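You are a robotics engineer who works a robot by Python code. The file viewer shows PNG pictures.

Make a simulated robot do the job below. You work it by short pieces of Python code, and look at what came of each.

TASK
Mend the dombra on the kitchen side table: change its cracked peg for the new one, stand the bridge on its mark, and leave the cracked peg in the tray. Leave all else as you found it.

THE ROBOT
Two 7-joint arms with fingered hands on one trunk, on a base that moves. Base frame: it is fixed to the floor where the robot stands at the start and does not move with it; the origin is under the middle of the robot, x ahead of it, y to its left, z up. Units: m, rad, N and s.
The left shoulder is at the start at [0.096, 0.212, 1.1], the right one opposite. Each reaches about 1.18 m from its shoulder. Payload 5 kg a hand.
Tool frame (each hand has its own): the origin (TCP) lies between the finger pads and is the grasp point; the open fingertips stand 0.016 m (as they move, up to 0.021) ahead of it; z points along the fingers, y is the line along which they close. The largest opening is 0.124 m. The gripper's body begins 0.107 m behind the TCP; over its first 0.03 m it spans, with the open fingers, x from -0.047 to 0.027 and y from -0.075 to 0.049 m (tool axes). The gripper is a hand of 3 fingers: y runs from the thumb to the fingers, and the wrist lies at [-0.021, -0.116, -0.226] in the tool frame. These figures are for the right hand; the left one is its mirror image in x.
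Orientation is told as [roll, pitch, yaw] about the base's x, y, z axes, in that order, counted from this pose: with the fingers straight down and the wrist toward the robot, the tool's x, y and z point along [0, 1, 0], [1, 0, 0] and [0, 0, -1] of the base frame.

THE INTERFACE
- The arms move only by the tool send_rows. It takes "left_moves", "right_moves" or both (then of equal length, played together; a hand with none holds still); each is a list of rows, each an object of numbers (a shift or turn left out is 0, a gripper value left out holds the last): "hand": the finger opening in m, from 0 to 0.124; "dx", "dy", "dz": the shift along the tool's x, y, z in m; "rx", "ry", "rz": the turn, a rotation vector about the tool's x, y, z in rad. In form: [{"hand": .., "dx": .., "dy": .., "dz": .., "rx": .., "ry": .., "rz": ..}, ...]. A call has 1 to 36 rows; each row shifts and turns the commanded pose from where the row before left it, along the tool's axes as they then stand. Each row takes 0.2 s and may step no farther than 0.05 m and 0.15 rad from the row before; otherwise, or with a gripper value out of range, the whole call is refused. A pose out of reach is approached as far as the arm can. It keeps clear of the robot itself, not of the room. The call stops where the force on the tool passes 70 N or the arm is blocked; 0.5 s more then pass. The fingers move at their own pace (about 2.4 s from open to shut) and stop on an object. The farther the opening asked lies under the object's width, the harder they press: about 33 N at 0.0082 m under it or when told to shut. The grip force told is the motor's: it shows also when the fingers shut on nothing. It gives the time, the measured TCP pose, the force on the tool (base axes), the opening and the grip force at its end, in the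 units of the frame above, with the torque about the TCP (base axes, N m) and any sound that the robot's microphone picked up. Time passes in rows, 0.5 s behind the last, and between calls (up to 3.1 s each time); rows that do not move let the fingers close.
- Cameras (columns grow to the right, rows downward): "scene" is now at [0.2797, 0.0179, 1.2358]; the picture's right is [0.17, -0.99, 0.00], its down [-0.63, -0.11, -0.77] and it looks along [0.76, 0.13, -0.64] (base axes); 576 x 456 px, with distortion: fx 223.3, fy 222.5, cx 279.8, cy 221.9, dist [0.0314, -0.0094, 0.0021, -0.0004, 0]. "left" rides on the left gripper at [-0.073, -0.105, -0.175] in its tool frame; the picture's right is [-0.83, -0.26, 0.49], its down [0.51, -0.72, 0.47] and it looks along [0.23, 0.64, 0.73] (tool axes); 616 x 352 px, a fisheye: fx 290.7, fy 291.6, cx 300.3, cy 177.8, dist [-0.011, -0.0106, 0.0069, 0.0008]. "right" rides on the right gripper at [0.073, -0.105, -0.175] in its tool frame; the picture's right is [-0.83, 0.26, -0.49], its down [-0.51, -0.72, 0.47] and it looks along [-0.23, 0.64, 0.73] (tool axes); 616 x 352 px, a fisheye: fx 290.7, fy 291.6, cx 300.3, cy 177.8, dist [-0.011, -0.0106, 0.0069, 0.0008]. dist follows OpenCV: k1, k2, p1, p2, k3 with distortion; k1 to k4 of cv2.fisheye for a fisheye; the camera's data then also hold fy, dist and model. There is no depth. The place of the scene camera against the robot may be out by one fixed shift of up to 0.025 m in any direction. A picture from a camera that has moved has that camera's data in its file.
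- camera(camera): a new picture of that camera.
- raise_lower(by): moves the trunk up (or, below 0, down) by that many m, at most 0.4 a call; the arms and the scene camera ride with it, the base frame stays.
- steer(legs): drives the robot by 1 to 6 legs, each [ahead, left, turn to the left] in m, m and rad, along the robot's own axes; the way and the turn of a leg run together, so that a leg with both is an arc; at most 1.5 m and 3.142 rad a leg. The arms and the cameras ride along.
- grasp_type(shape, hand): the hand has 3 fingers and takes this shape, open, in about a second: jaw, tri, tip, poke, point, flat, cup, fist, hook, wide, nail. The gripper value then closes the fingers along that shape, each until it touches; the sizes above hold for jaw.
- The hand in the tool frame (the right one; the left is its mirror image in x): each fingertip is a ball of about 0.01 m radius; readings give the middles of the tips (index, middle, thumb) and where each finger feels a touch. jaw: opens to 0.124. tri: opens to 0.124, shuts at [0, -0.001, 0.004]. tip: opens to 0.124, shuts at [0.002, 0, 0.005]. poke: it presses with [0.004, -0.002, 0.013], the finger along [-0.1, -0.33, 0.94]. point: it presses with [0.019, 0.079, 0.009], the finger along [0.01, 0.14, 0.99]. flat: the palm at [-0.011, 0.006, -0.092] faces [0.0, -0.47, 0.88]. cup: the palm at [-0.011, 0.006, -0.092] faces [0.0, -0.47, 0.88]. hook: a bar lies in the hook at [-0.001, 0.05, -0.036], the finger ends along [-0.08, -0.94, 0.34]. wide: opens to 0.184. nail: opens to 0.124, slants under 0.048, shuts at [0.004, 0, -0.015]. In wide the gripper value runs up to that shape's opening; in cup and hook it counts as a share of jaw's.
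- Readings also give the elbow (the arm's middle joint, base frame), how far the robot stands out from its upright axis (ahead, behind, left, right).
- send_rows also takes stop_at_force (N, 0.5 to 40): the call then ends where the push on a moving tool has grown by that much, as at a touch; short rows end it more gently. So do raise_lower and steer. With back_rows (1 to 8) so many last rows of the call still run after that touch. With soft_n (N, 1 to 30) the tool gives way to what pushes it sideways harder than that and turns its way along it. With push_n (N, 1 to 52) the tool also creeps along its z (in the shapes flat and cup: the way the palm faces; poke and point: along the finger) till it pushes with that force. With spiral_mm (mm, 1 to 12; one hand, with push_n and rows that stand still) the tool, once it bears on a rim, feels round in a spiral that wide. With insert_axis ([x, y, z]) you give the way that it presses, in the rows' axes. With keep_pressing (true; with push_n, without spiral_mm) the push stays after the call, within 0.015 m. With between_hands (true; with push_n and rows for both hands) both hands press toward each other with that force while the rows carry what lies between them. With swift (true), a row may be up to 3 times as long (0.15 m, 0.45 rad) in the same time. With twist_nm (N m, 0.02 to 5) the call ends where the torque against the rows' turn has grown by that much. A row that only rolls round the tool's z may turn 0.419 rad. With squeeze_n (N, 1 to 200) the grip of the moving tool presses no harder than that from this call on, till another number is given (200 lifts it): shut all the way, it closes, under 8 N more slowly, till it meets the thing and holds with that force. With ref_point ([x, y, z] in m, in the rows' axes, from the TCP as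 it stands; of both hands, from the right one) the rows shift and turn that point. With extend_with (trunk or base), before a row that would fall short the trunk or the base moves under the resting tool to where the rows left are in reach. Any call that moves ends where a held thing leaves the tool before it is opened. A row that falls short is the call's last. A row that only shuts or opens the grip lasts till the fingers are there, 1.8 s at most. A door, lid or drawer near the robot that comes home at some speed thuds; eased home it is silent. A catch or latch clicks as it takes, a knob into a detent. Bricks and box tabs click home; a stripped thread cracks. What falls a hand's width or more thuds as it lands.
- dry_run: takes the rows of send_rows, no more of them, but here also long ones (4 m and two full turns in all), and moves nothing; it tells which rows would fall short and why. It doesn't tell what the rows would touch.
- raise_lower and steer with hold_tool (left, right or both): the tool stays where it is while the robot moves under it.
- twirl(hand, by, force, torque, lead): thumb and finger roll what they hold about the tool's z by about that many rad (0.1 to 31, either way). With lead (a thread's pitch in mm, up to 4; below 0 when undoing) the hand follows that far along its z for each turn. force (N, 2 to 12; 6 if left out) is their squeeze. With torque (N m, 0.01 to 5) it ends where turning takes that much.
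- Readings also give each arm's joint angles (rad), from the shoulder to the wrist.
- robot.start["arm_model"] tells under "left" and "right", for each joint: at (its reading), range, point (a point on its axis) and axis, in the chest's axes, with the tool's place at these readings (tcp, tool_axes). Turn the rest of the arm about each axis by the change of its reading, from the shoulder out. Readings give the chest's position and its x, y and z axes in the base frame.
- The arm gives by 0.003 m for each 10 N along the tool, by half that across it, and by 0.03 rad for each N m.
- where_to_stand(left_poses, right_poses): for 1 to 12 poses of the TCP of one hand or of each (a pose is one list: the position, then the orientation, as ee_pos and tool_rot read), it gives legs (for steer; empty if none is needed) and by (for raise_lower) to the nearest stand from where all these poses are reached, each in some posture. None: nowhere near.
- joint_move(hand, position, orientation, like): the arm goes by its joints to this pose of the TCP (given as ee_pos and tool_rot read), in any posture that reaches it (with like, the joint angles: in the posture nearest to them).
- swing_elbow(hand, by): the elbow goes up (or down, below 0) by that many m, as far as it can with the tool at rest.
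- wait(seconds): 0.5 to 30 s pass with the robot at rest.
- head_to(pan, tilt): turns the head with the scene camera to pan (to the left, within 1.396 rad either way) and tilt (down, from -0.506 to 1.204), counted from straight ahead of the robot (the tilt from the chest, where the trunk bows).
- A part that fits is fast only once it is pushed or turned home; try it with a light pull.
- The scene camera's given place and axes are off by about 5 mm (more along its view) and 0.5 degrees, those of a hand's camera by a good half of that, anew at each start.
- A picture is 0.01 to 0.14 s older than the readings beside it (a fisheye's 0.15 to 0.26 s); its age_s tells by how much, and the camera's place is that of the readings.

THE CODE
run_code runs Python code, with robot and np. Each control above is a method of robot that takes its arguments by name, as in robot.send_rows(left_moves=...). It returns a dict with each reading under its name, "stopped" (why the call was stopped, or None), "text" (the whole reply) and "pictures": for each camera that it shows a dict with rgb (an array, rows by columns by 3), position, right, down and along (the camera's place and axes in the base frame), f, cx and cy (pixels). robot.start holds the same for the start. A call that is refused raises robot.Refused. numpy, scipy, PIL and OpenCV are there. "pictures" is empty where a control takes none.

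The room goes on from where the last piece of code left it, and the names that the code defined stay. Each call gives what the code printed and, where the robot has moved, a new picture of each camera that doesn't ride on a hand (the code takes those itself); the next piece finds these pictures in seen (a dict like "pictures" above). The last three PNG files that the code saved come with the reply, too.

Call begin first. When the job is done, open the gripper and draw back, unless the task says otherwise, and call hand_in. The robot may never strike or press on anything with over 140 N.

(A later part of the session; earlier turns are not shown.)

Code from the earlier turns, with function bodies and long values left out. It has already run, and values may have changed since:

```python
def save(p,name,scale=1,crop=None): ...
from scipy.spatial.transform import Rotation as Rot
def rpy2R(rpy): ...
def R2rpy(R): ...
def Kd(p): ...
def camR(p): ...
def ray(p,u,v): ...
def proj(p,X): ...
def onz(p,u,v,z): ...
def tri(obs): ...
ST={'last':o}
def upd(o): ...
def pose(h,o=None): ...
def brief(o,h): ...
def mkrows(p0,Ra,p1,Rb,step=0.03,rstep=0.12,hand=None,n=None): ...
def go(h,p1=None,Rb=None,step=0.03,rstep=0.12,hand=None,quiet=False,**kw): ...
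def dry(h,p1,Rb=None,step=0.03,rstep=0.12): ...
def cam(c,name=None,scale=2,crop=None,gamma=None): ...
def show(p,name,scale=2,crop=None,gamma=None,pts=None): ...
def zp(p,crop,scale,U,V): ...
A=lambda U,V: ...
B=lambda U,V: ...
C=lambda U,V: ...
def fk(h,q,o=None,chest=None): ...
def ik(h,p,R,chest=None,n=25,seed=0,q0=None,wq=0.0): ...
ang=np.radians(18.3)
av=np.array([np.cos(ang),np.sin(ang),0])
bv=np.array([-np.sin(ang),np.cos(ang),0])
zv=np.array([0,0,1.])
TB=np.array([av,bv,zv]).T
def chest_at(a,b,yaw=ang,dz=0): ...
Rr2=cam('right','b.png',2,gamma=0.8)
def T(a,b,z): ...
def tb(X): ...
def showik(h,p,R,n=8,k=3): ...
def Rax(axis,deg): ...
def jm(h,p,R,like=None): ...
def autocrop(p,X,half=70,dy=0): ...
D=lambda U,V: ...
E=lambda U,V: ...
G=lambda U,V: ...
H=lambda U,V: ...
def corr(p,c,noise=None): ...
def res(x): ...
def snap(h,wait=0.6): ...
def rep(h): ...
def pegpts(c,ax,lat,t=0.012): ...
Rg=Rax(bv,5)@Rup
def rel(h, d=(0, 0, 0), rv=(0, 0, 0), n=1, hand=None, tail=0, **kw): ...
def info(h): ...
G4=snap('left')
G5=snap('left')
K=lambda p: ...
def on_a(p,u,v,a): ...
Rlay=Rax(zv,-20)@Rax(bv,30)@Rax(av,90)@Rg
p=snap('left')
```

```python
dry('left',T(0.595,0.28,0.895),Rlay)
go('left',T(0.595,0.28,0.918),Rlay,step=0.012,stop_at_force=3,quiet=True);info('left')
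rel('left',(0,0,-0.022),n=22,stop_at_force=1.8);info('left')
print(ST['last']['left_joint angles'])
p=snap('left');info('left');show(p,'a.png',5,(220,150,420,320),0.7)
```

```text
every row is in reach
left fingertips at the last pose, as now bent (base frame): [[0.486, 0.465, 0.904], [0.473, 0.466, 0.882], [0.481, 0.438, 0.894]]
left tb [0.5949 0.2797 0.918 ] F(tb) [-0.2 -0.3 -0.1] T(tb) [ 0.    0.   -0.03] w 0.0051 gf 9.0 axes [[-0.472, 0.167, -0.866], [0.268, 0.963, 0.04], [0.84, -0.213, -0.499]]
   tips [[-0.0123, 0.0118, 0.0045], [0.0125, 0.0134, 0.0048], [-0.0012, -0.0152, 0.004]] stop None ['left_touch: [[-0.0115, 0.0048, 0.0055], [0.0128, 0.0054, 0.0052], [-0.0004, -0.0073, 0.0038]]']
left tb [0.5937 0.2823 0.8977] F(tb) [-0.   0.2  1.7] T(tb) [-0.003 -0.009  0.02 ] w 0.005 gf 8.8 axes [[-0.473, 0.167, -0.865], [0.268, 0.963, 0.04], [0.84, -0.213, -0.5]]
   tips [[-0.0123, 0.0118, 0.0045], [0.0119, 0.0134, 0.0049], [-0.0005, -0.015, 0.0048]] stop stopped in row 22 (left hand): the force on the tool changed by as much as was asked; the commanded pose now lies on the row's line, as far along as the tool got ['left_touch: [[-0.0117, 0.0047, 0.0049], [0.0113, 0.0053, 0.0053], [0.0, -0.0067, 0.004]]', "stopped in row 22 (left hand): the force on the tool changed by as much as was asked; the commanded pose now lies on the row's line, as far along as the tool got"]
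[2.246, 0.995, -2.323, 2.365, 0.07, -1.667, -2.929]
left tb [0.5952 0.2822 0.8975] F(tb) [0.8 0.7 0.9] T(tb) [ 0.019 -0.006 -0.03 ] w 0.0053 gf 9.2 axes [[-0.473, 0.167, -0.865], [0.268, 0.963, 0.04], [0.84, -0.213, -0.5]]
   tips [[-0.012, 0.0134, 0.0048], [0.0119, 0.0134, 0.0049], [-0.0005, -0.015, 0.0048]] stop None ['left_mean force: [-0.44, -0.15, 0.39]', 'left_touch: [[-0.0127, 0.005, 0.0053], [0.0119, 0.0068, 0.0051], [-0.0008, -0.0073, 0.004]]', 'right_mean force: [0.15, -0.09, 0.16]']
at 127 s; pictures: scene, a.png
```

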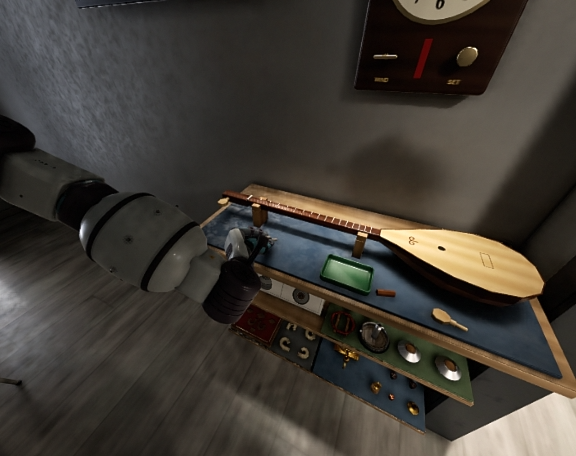

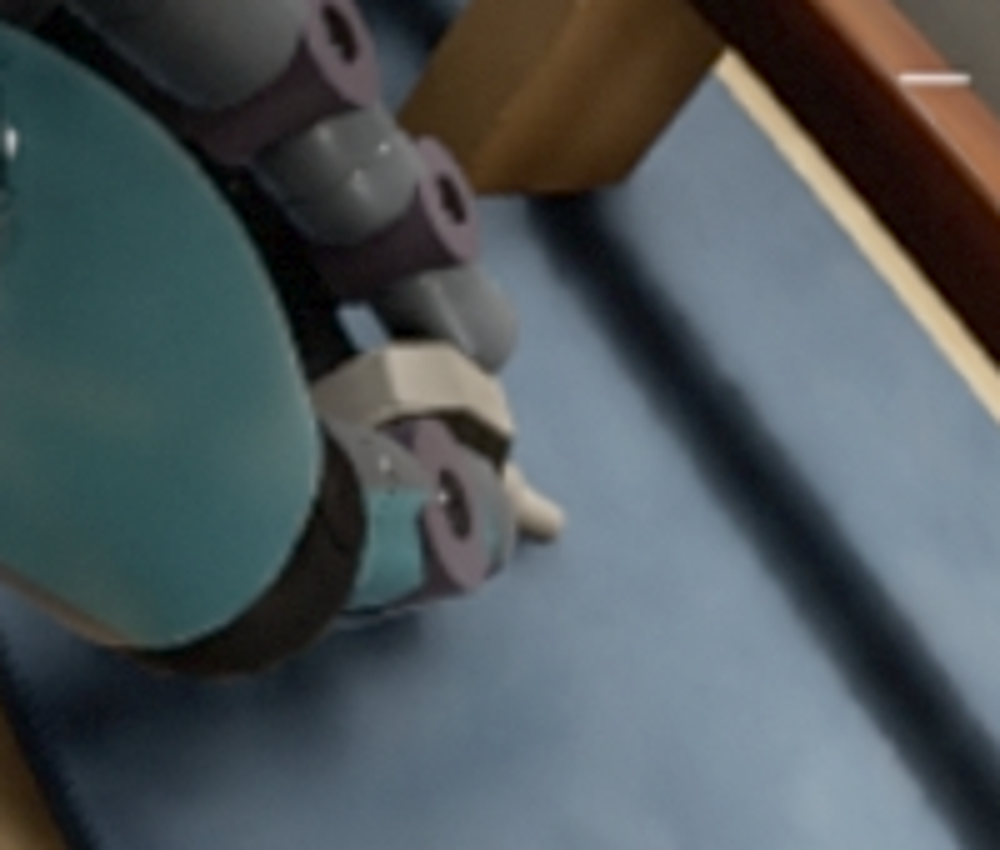

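```python
upd(robot.send_rows(left_moves=[{'hand':0.02},{},{'hand':0.055},{},{}]));info('left')
rel('left',(-0.02,0,0.06),n=6);info('left')
p=snap('left');show(p,'a.png',2,None,0.7)
```

```text
left tb [0.5954 0.2821 0.8973] F(tb) [-0.3 -0.5  0.7] T(tb) [-0.009  0.003 -0.03 ] w 0.0547 gf 0.0 axes [[-0.473, 0.166, -0.865], [0.266, 0.963, 0.04], [0.84, -0.211, -0.5]]
   tips [[-0.0121, 0.0371, 0.0053], [0.0112, 0.0371, 0.0047], [0.0, -0.0381, 0.0029]] stop None ['left_mean force: [0.0, 0.0, 0.03]', 'right_mean force: [0.05, 0.03, 0.08]']
left tb [0.5734 0.2816 0.957 ] F(tb) [-0.3 -0.8 -0.6] T(tb) [-0.019  0.006  0.02 ] w 0.0548 gf 0.1 axes [[-0.473, 0.166, -0.865], [0.266, 0.963, 0.04], [0.84, -0.211, -0.5]]
   tips [[-0.0121, 0.0371, 0.0053], [0.0112, 0.0371, 0.0047], [0.0, -0.0381, 0.0029]] stop None []
at 132 s; pictures: scene, a.png
```

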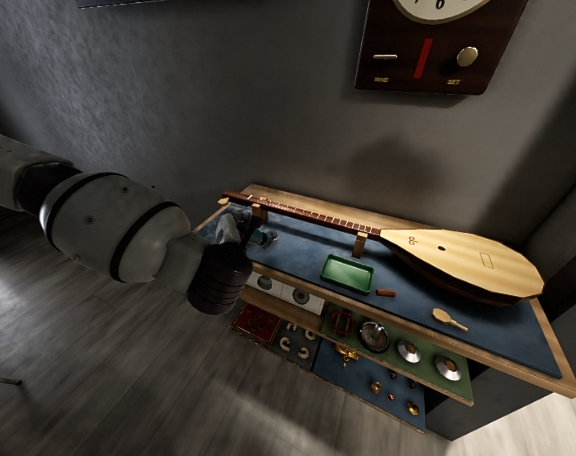

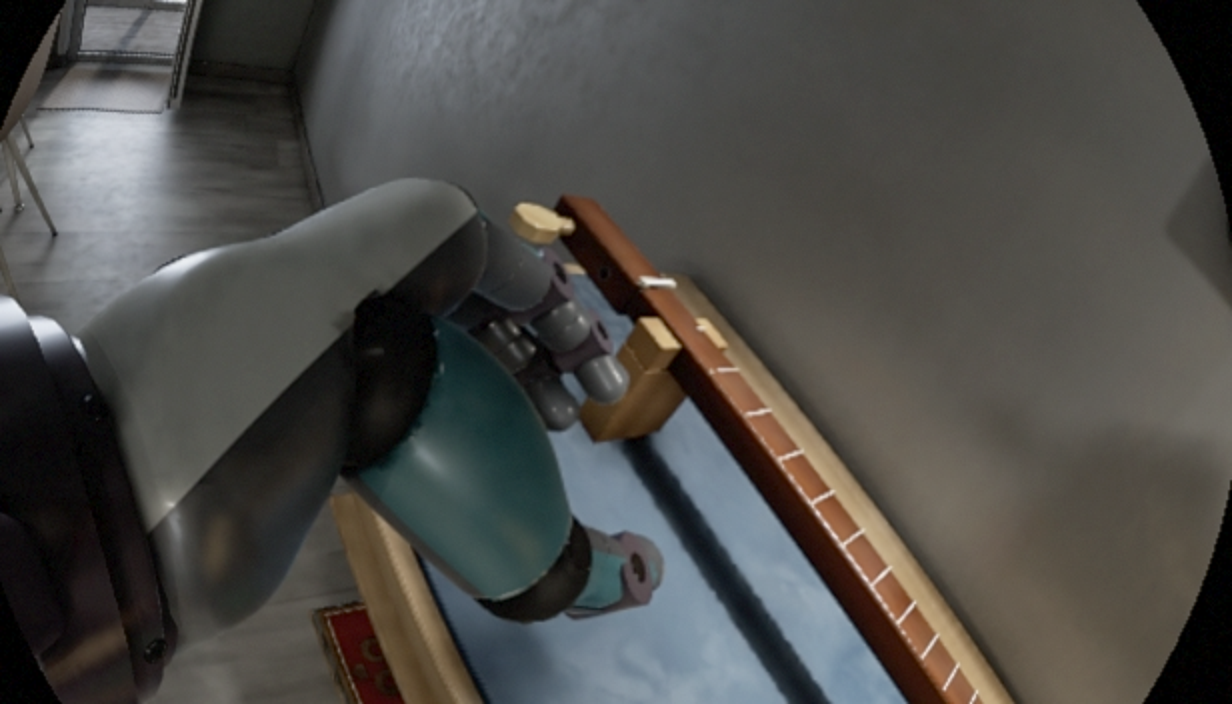

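```python
go('left',T(0.58,0.32,1.10),None,step=0.02)
Rd=rpy2R([0,0,ang])
def Rdn(yaw,pitch=0): return Rax(zv,yaw)@Rax(bv,-pitch)@Rd
qs=showik('left',T(0.58,0.34,1.08),Rd)
jm('left',T(0.58,0.34,1.08),Rd,like=[1.34,1.03,-0.024,1.908,1.072,-1.794,0.307])
p=snap('left');show(p,'a.png',2,None,0.7)
```

```text
left pos [0.4558, 0.4705, 1.0375] rot [-1.047, -0.039, 1.621] F [0.2, 0.7, 0.2] T [0.0, 0.0, 0.02] w 0.0548 gf 0.0 stop None ['left hand out of reach, approached as far as the arm can: row 5 (row 5: joint 3, 4, 7 at its end (1 is at the shoulder); short by 0.01 m and 0.0 rad)', "left joints allow a turn about the tool's z of: [0.0, -3.665]"]
   [ 1.96  1.3  -1.14  2.15  1.22 -1.41  0.84] elbow [0.16 0.66 1.18] wrist [0.46 0.36 1.31]
   [ 0.06  1.99  0.55  2.15 -1.76  0.98 -2.17] elbow [0.13 0.64 1.37] wrist [0.46 0.36 1.31]
   [ 2.04  1.31 -1.23  2.15 -1.91  1.38 -2.29] elbow [0.16 0.66 1.19] wrist [0.46 0.36 1.31]
left pos [0.445, 0.5051, 1.0793] rot [0.002, 0.0, 0.319] F [0.0, 0.3, 0.5] T [0.04, -0.02, 0.0] w 0.0551 gf 0.2 stop None []
[1.388, 1.072, -0.412, 2.155, 1.068, -1.703, 0.709] [0.2074 0.6243 1.0576]
at 140 s; pictures: scene, a.png
```

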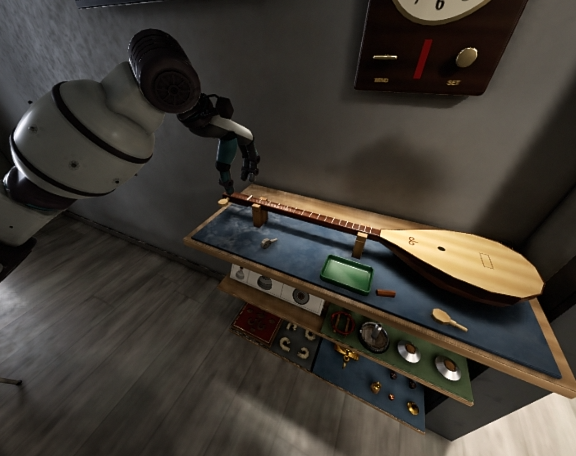

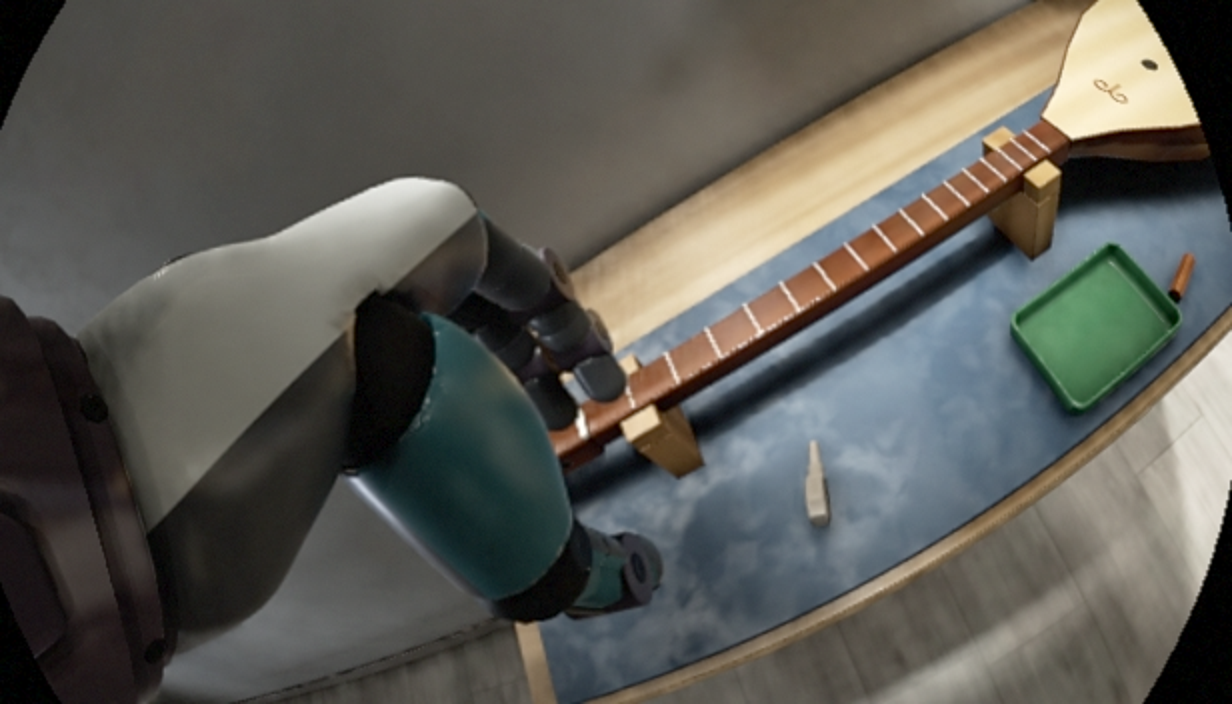

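```python
upd(robot.head_to(pan=0.05,tilt=0.75))
upd(robot.send_rows(left_moves=[{'hand':0.02}]))
dry('left',T(0.575,0.06,0.94),Rdn(-30))
go('left',T(0.575,0.10,1.02),Rdn(-30),quiet=True)
go('left',T(0.58,0.06,0.935),Rdn(-30),step=0.02,stop_at_force=4,quiet=True);info('left')
V1=snap('left');show(V1,'a.png',2,None,0.7)
print(ST['last']['left_joint angles'],tb(ST['last']['left_elbow']))
cb1=autocrop(V1,T(0.585,-0.03,0.88),35);print(cb1);show(V1,'b.png',14,cb1,0.6)
```

```text
every row is in reach
left fingertips at the last pose, as now bent (base frame): [[0.541, 0.222, 0.938], [0.546, 0.245, 0.938], [0.51, 0.239, 0.939]]
left tb [0.5802 0.0611 0.9361] F(tb) [-0.5  1.  -0.4] T(tb) [-0.009  0.003 -0.01 ] w 0.0207 gf 0.1 axes [[0.497, 0.868, 0.002], [0.868, -0.497, -0.005], [-0.003, 0.004, -1.0]]
   tips [[-0.0121, 0.0189, 0.0051], [0.0124, 0.019, 0.0049], [-0.0002, -0.0201, 0.0034]] stop None []
[1.367, 0.649, -0.759, 2.164, 0.838, -1.574, 0.553] [0.3132 0.4806 0.95  ]
(347, 133, 417, 203)
at 150 s; pictures: scene, a.png, b.png
```

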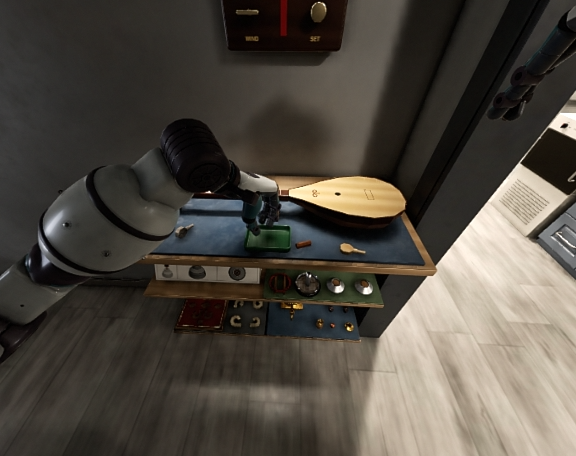

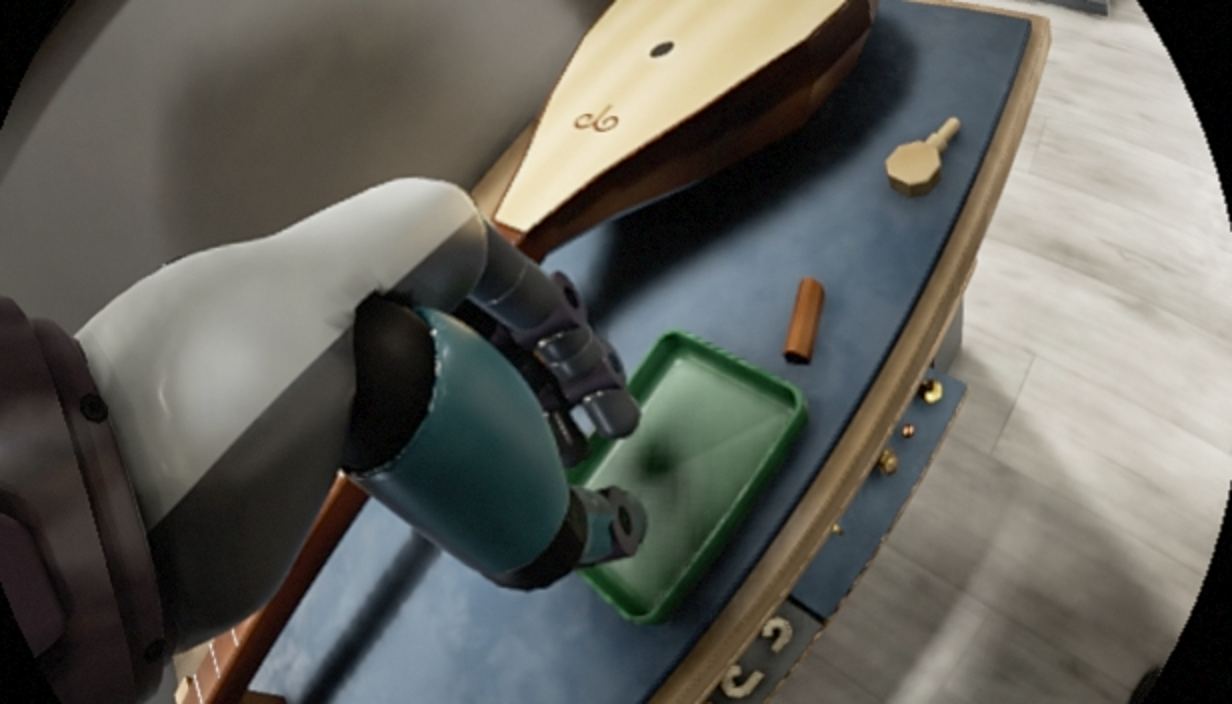

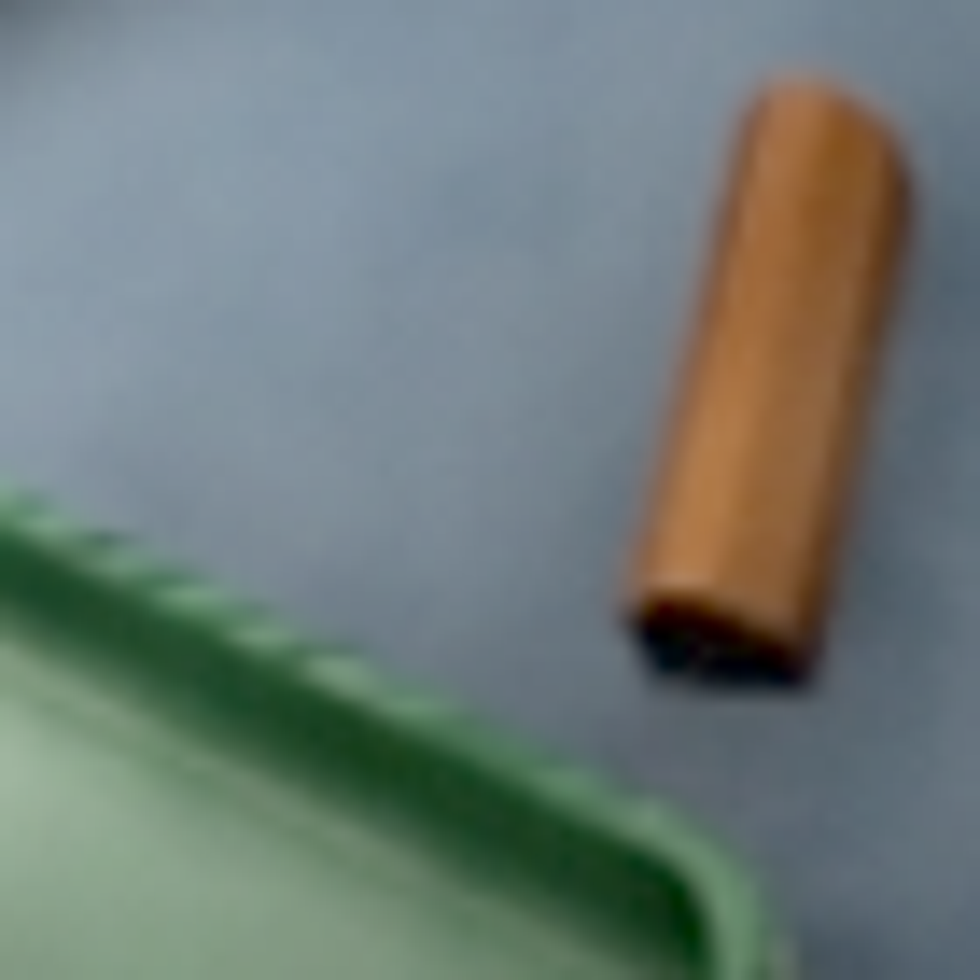

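```python
go('left',T(0.56,0.0,0.96),Rdn(-10),quiet=True)
go('left',T(0.565,-0.07,0.925),Rdn(-10),step=0.02,stop_at_force=4,quiet=True);info('left')
V2=snap('left');show(V2,'a.png',2,None,0.7)
print(ST['last']['left_joint angles'],tb(ST['last']['left_elbow']))
pn=T(0.56,-0.165,0.88)
cp1=autocrop(V1,pn,35);cp2=autocrop(V2,pn,35);print(cp1,cp2);show(V1,'b.png',14,cp1,0.7);show(V2,'c.png',14,cp2,0.7)
```

```text
left tb [ 0.5654 -0.0699  0.9233] F(tb) [-0.9  0.5  0.5] T(tb) [ 0.016 -0.016  0.01 ] w 0.0207 gf 0.1 axes [[0.174, 0.985, 0.004], [0.985, -0.174, 0.002], [0.003, 0.004, -1.0]]
   tips [[-0.0121, 0.0189, 0.0051], [0.0124, 0.019, 0.0049], [-0.0002, -0.0201, 0.0034]] stop None []
[1.463, 0.358, -0.988, 2.117, 0.511, -1.848, 1.023] [0.3824 0.3512 0.9332]
(425, 42, 495, 112) (381, 147, 451, 217)
at 155 s; pictures: scene, a.png, b.png, c.png
```

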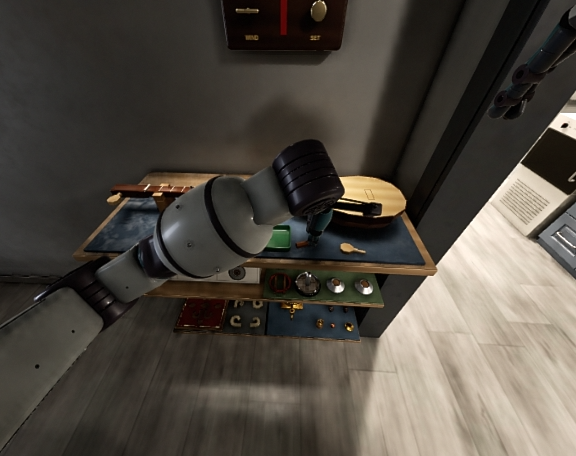

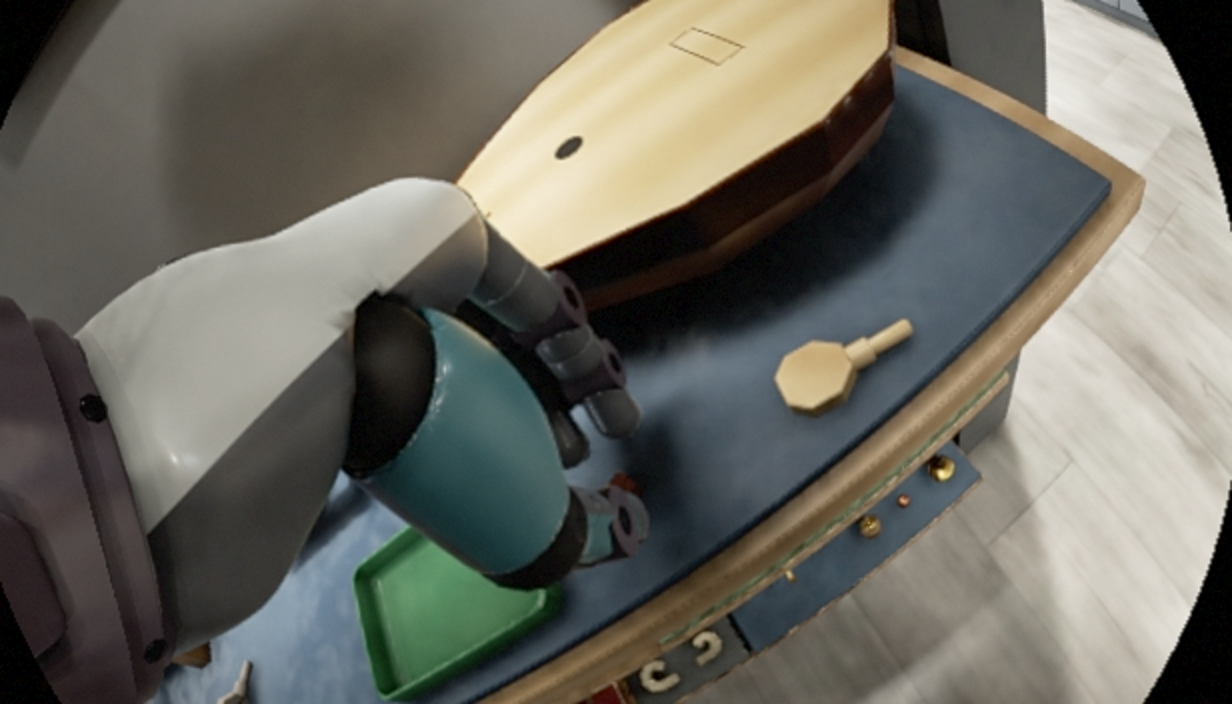

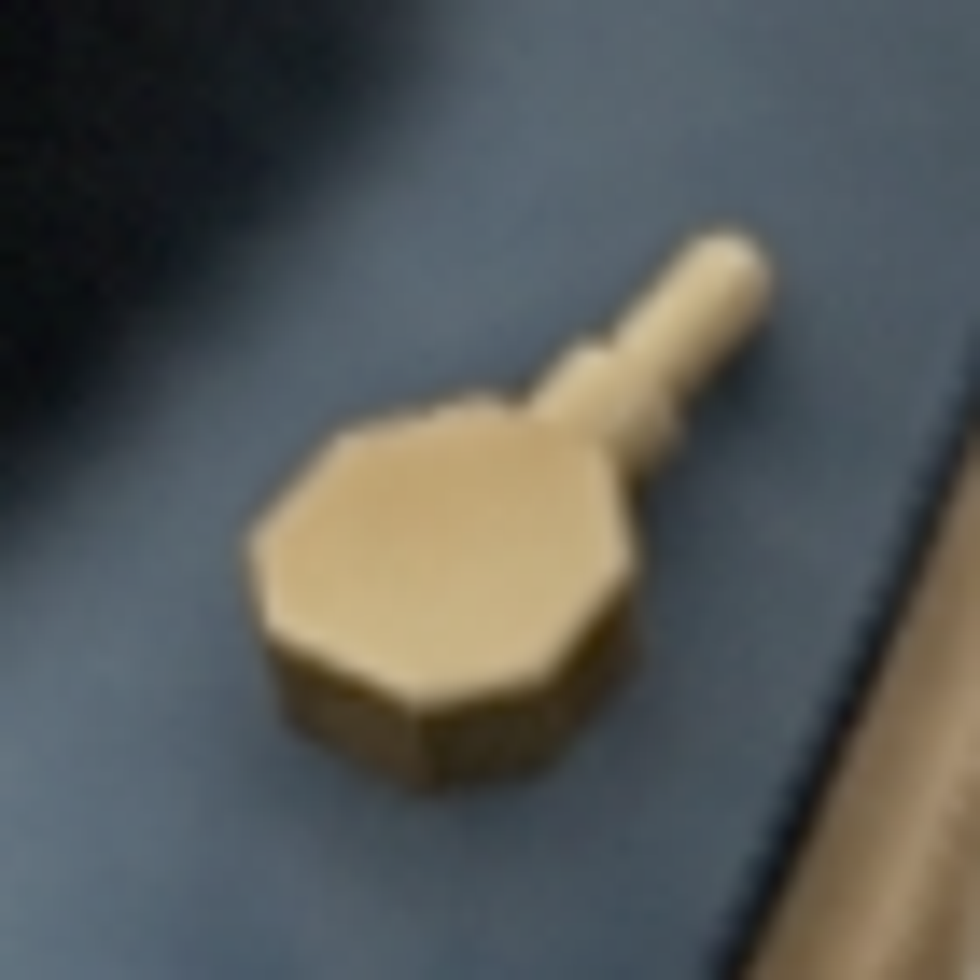

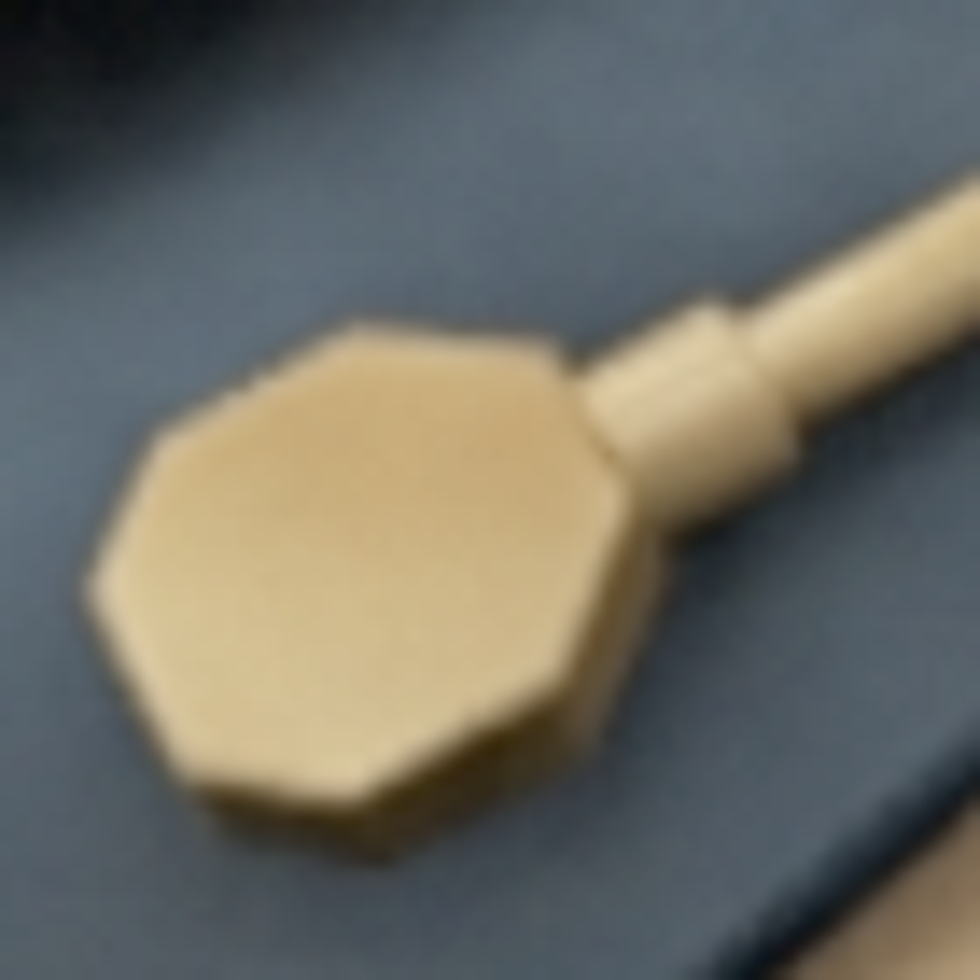

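```python
A=lambda U,V:zp(V1,cp1,14,U,V);B=lambda U,V:zp(V2,cp2,14,U,V)
NP={}
for k,v in dict(endN=[A(418,708),B(182,778)],endF=[A(268,630),B(86,592)],sideN0=[A(543,680),B(355,806)],sideN1=[A(636,562),B(563,690)],sideF0=[A(248,545),B(158,443)],sideF1=[A(338,440),B(355,325)],inN=[A(607,445),B(632,485)],inF=[A(480,400),B(552,345)],endNbot=[A(428,795),B(222,845)],sideN0bot=[A(548,772),B(390,868)]).items():
    X,e=tri(v);NP[k]=X;print(k,tb(X),e,tb(onz(*v[1],0.884)))
print('tip',tb(onz(V2,909/2,326/2,0.878)),tb(onz(*A(742,258),0.878)))
go('left',T(0.55,0.0,1.0),Rdn(-10),quiet=True)
go('left',T(0.56,0.50,1.08),Rdn(0),quiet=True);info('left')
show(V2,'a.png',10,(380,140,470,215),0.7)
```

```text
endN [ 0.5579 -0.1393  0.8833] [0.0005, 0.0005] [ 0.5581 -0.1393  0.884 ]
endF [ 0.5715 -0.1421  0.8842] [0.0003, 0.0003] [ 0.572  -0.1421  0.884 ]
sideN0 [ 0.55   -0.146   0.8825] [0.0002, 0.0002] [ 0.5496 -0.1458  0.884 ]
sideN1 [ 0.5468 -0.1593  0.8835] [0.0001, 0.0001] [ 0.5467 -0.1592  0.884 ]
sideF0 [ 0.5774 -0.1516  0.8825] [0.0002, 0.0002] [ 0.5768 -0.1515  0.884 ]
sideF1 [ 0.5752 -0.1657  0.8819] [0.0002, 0.0002] [ 0.5742 -0.1653  0.884 ]
inN [ 0.5533 -0.1704  0.884 ] [0.0004, 0.0004] [ 0.5538 -0.1705  0.884 ]
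inF [ 0.5653 -0.1735  0.8822] [0.0, 0.0] [ 0.5643 -0.1731  0.884 ]
endNbot [ 0.5581 -0.1394  0.8735] [0.0002, 0.0002] [ 0.5531 -0.1385  0.884 ]
sideN0bot [ 0.5507 -0.1464  0.8717] [0.0001, 0.0001] [ 0.5451 -0.145   0.884 ]
tip [ 0.5515 -0.2013  0.878 ] [ 0.5517 -0.2019  0.878 ]
left tb [0.5641 0.5016 1.0775] F(tb) [0.4 0.3 0. ] T(tb) [ 0.016 -0.016  0.01 ] w 0.0207 gf 0.0 axes [[0.006, 1.0, -0.009], [1.0, -0.006, -0.001], [-0.001, -0.009, -1.0]]
   tips [[-0.0121, 0.0189, 0.0051], [0.0124, 0.019, 0.0049], [-0.0002, -0.0201, 0.0034]] stop None []
at 160 s; pictures: scene, a.png
```

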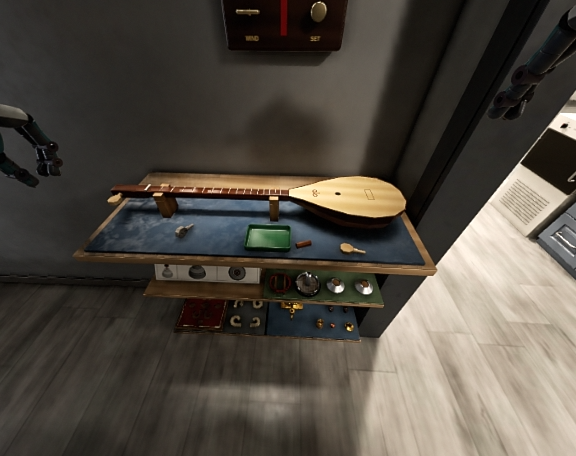

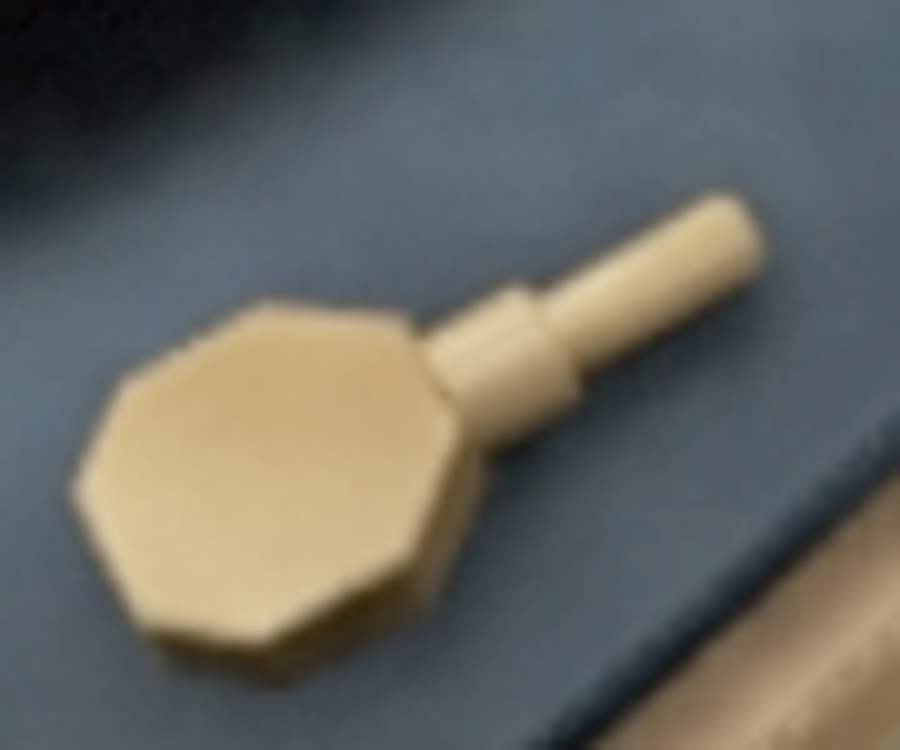

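```python
for n,(u,v) in dict(v0=(552,266),v1=(690,205),v2=(826,119),v3=(891,47),hole=(569,147),m1=(670,45),m2=(692,28),m3=(744,47),m4=(720,65)).items():
    print(n,tb(onz(V2,u/2-0.25,v/2-0.25,0.956)))
print('hole',[tb(tri([(V2,569/2-.25,147/2-.25),(V1,661/2-.25,49/2-.25)])[0])])
for n,(u,v) in dict(heelN=(520,232),heelF=(495,218),e1=(700,120),e2=(812,42)).items():
    print(n,tb(onz(V1,u/2-0.25,v/2-0.25,0.956)))
print('bridge',tb(onz(V1,*zp(V1,cb1,14,690,600)[1:],0.883)),tb(onz(V1,*zp(V1,cb1,14,800,80)[1:],0.883)))
s=cam('scene'); show(s,'a.png',6,(230,160,440,280),0.7)
```

```text
v0 [ 0.631  -0.1006  0.956 ]
v1 [ 0.6069 -0.1552  0.956 ]
v2 [ 0.5977 -0.2164  0.956 ]
v3 [ 0.6081 -0.2673  0.956 ]
hole [ 0.6958 -0.1393  0.956 ]
m1 [ 0.7168 -0.2168  0.956 ]
m2 [ 0.7182 -0.2332  0.956 ]
m3 [ 0.6716 -0.2333  0.956 ]
m4 [ 0.671  -0.2175  0.956 ]
hole [array([ 0.6926, -0.1391,  0.9576])]
heelN [ 0.6828 -0.0036  0.956 ]
heelF [ 0.7095 -0.0058  0.956 ]
e1 [ 0.6293 -0.088   0.956 ]
e2 [ 0.6025 -0.1539  0.956 ]
bridge [ 0.5675 -0.0287  0.883 ] [ 0.5814 -0.0668  0.883 ]
at 160 s; pictures: a.png
```

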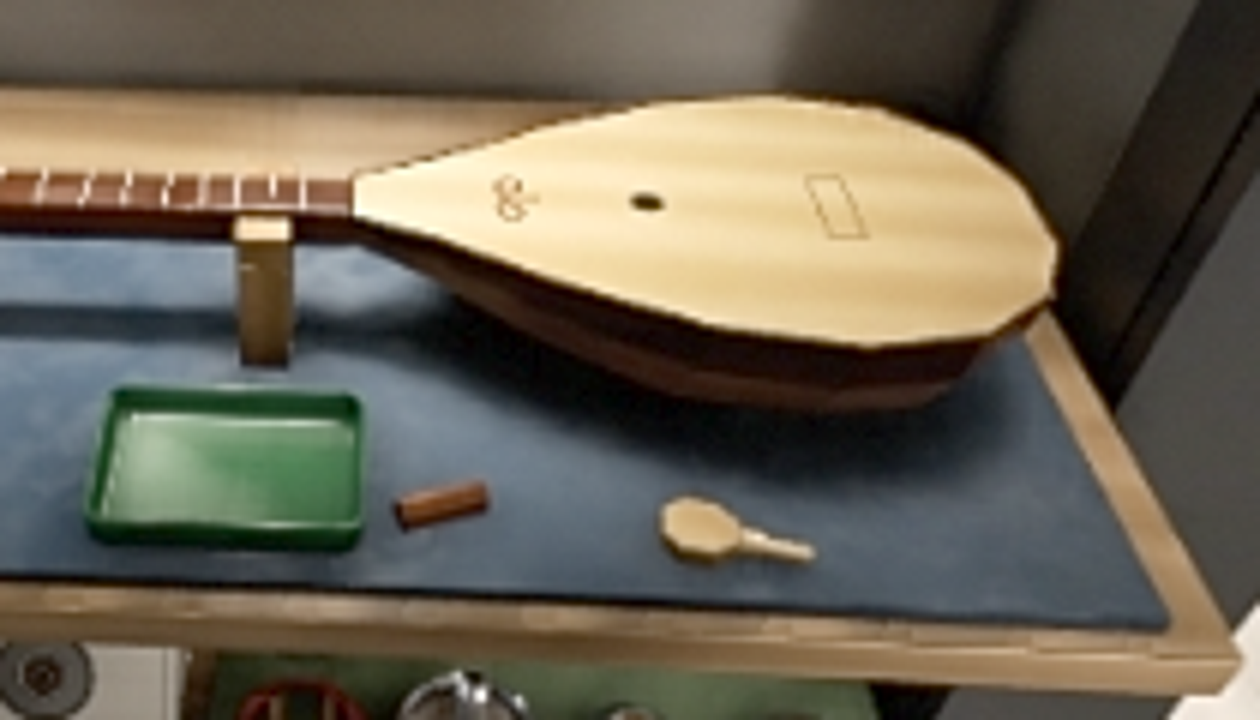

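```python
def Ryl(yaw,lean):
    R=Rdn(yaw); return R@Rot.from_rotvec([0,np.radians(lean),0]).as_matrix()
hc=T(0.562,-0.1555,0.881)
for nm,R in (('d2',Ryl(31,-42)),('d1',Ryl(-53,42))):
    print(nm,'z',tb(R[:,2]).round(2))
    for h in ('right','left'):
        print(h); showik(h,hc,R,n=6,k=2)
print('insert d2'); showik('right',T(0.65,0.418,0.949),Ryl(133.4,-42),n=6)
print('insert width'); showik('right',T(0.65,0.418,0.953),Rax(av,20)@Rdn(90),n=6)
print('regrasp'); showik('right',T(0.58,0.20,0.885),Rdn(90),n=6)
print(ST['last']['right_joint angles'])
```

```text
d2 z [ 0.34 -0.57 -0.74]
right
   [ 1.79  0.82 -1.58  2.33  0.33 -1.66  0.68] elbow [ 0.33 -0.54  1.08] wrist [ 0.39 -0.1   1.06]
   [ 0.77  0.15 -0.39  2.33 -0.27 -1.69 -0.5 ] elbow [ 0.14 -0.27  0.74] wrist [ 0.39 -0.1   1.06]
left
   [ 0.94  0.11 -0.84  2.16 -0.2  -1.62  1.63] elbow [0.21 0.24 0.76] wrist [ 0.38 -0.07  1.03]
   [ 2.09  0.35 -1.94  2.16 -2.73  1.47 -0.29] elbow [0.46 0.34 1.17] wrist [ 0.38 -0.07  1.03]
d1 z [ 0.53  0.4  -0.74]
right
   [-0.94  2.24  1.    2.41  0.31 -1.49  2.95] elbow [ 0.32 -0.57  1.21] wrist [ 0.36 -0.16  1.03]
   [ 0.57 -0.05 -0.12  2.41  2.86  1.53 -2.  ] elbow [ 0.05 -0.18  0.72] wrist [ 0.36 -0.16  1.03]
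left
   [ 1.91  0.24 -1.69  2.05  0.39 -1.59  0.67] elbow [0.46 0.29 1.1 ] wrist [ 0.38 -0.14  1.06]
   [ 1.24  0.12 -1.08  2.05 -0.06 -1.71 -0.04] elbow [0.32 0.23 0.84] wrist [ 0.38 -0.14  1.06]
insert d2
   [ 1.91 -0.02 -1.44  1.28 -1.41  0.77  1.68] elbow [ 0.47 -0.17  1.11] wrist [0.63 0.24 1.13]
insert width
   [ 2.09 -0.04 -1.71  1.16 -0.9   0.57  2.38] elbow [ 0.48 -0.16  1.18] wrist [0.67 0.23 1.13]
regrasp
   [ 2.18  0.3  -1.84  1.65 -1.29  0.7   2.77] elbow [ 0.46 -0.32  1.22] wrist [0.6  0.08 1.11]
   [ 1.76  0.3  -1.31  1.65 -1.69  1.13  2.82] elbow [ 0.44 -0.32  1.05] wrist [0.6  0.08 1.11]
[0.609, 2.152, 0.33, 2.29, 1.759, -1.028, 0.927]
at 160 s; pictures: none, as the robot has not moved
```

```python
upd(robot.grasp_type(shape='tip',hand='right'))
upd(robot.send_rows(right_moves=[{'hand':0.046}]))
Rp2=Ryl(31,-42)
jm('right',hc-0.08*Rp2[:,2]+0.09*zv,Rp2,like=[1.79,0.82,-1.58,2.33,0.33,-1.66,0.68])
W1=snap('right');info('right')
go('right',hc-0.075*Rp2[:,2],Rp2,step=0.02,stop_at_force=4,quiet=True)
W2=snap('right');info('right')
show(W1,'a.png',2,None,0.7,pts=list(NP.values()));show(W2,'b.png',2,None,0.7,pts=list(NP.values())+[W2['tool'][0]+W2['tool'][1]@t for t in W2['tips']])
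```

```text
right pos [0.5412, 0.0632, 1.0318] rot [-0.725, -0.001, 0.856] F [-0.5, 1.1, 0.6] T [-0.01, 0.0, -0.01] w 0.0424 gf 0.1 stop None []
[2.206, 0.707, -1.607, 2.407, 0.742, -1.792, 0.812] [ 0.383  -0.499   1.2254]
right tb [ 0.5337 -0.1102  1.0318] F(tb) [-0.3  1.1  0. ] T(tb) [ 0.009 -0.003  0.   ] w 0.0424 gf 0.0 axes [[-0.382, 0.636, -0.671], [0.858, 0.513, -0.003], [0.342, -0.577, -0.742]]
   tips [[0.0006, 0.0325, 0.0052], [-0.0123, -0.0029, -0.0568], [0.0003, -0.0339, 0.0036]] stop None ['left_mean force: [0.01, 0.28, -0.17]', 'right_mean force: [0.06, 0.05, 0.14]']
right tb [ 0.5361 -0.1106  0.9346] F(tb) [-1.  -1.  -0.5] T(tb) [-0.006 -0.019 -0.01 ] w 0.0424 gf 0.1 axes [[-0.382, 0.639, -0.668], [0.855, 0.519, 0.007], [0.351, -0.568, -0.744]]
   tips [[0.0006, 0.0325, 0.0052], [-0.0123, -0.0029, -0.0568], [0.0003, -0.0339, 0.0036]] stop None ['left_mean force: [-0.13, -0.06, 0.11]', 'right_mean force: [-0.18, 0.21, -0.13]']
at 175 s; pictures: scene, a.png, b.png
```

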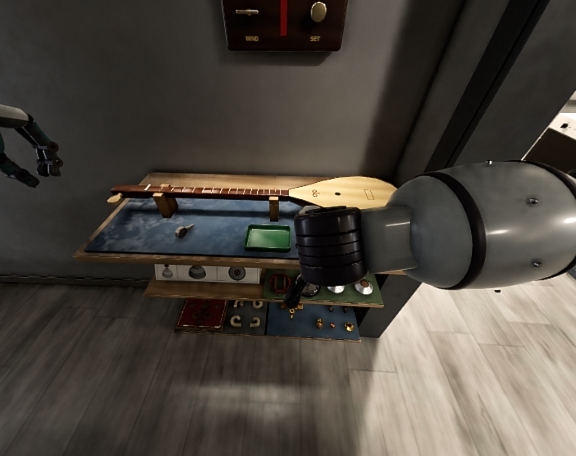

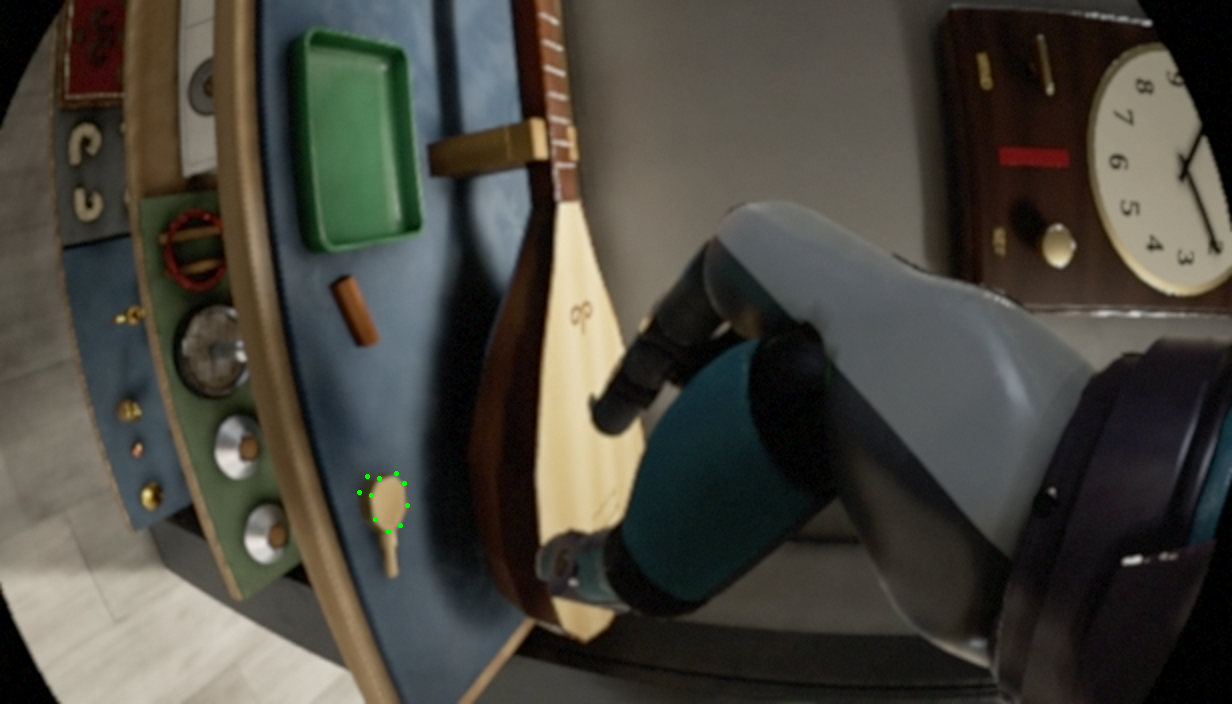

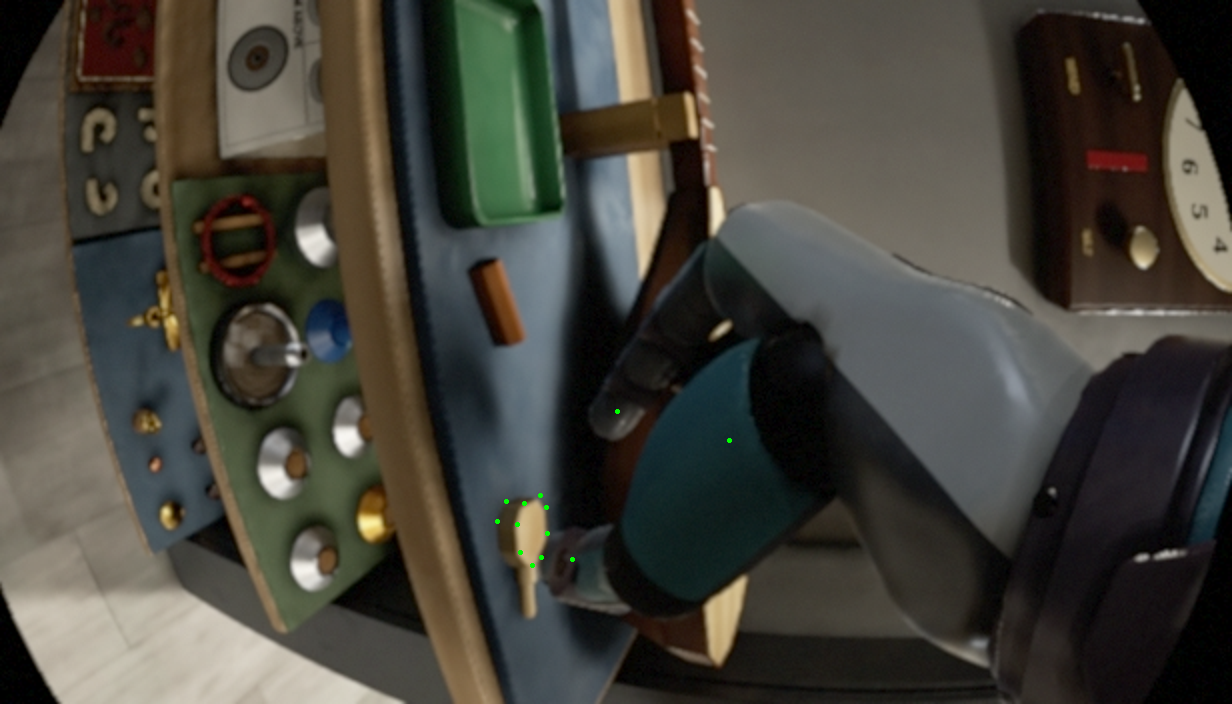

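```python
show(W1,'a.png',14,(160,225,230,295),0.7,pts=list(NP.values()))
show(W2,'b.png',8,(230,185,350,320),0.6,pts=list(NP.values())+[W2['tool'][0]+W2['tool'][1]@t for t in W2['tips']])
show(Rr2,'c.png',14,(200,195,270,255),0.8,pts=list(NP.values()))
```

```text
at 175 s; pictures: a.png, b.png, c.png
```

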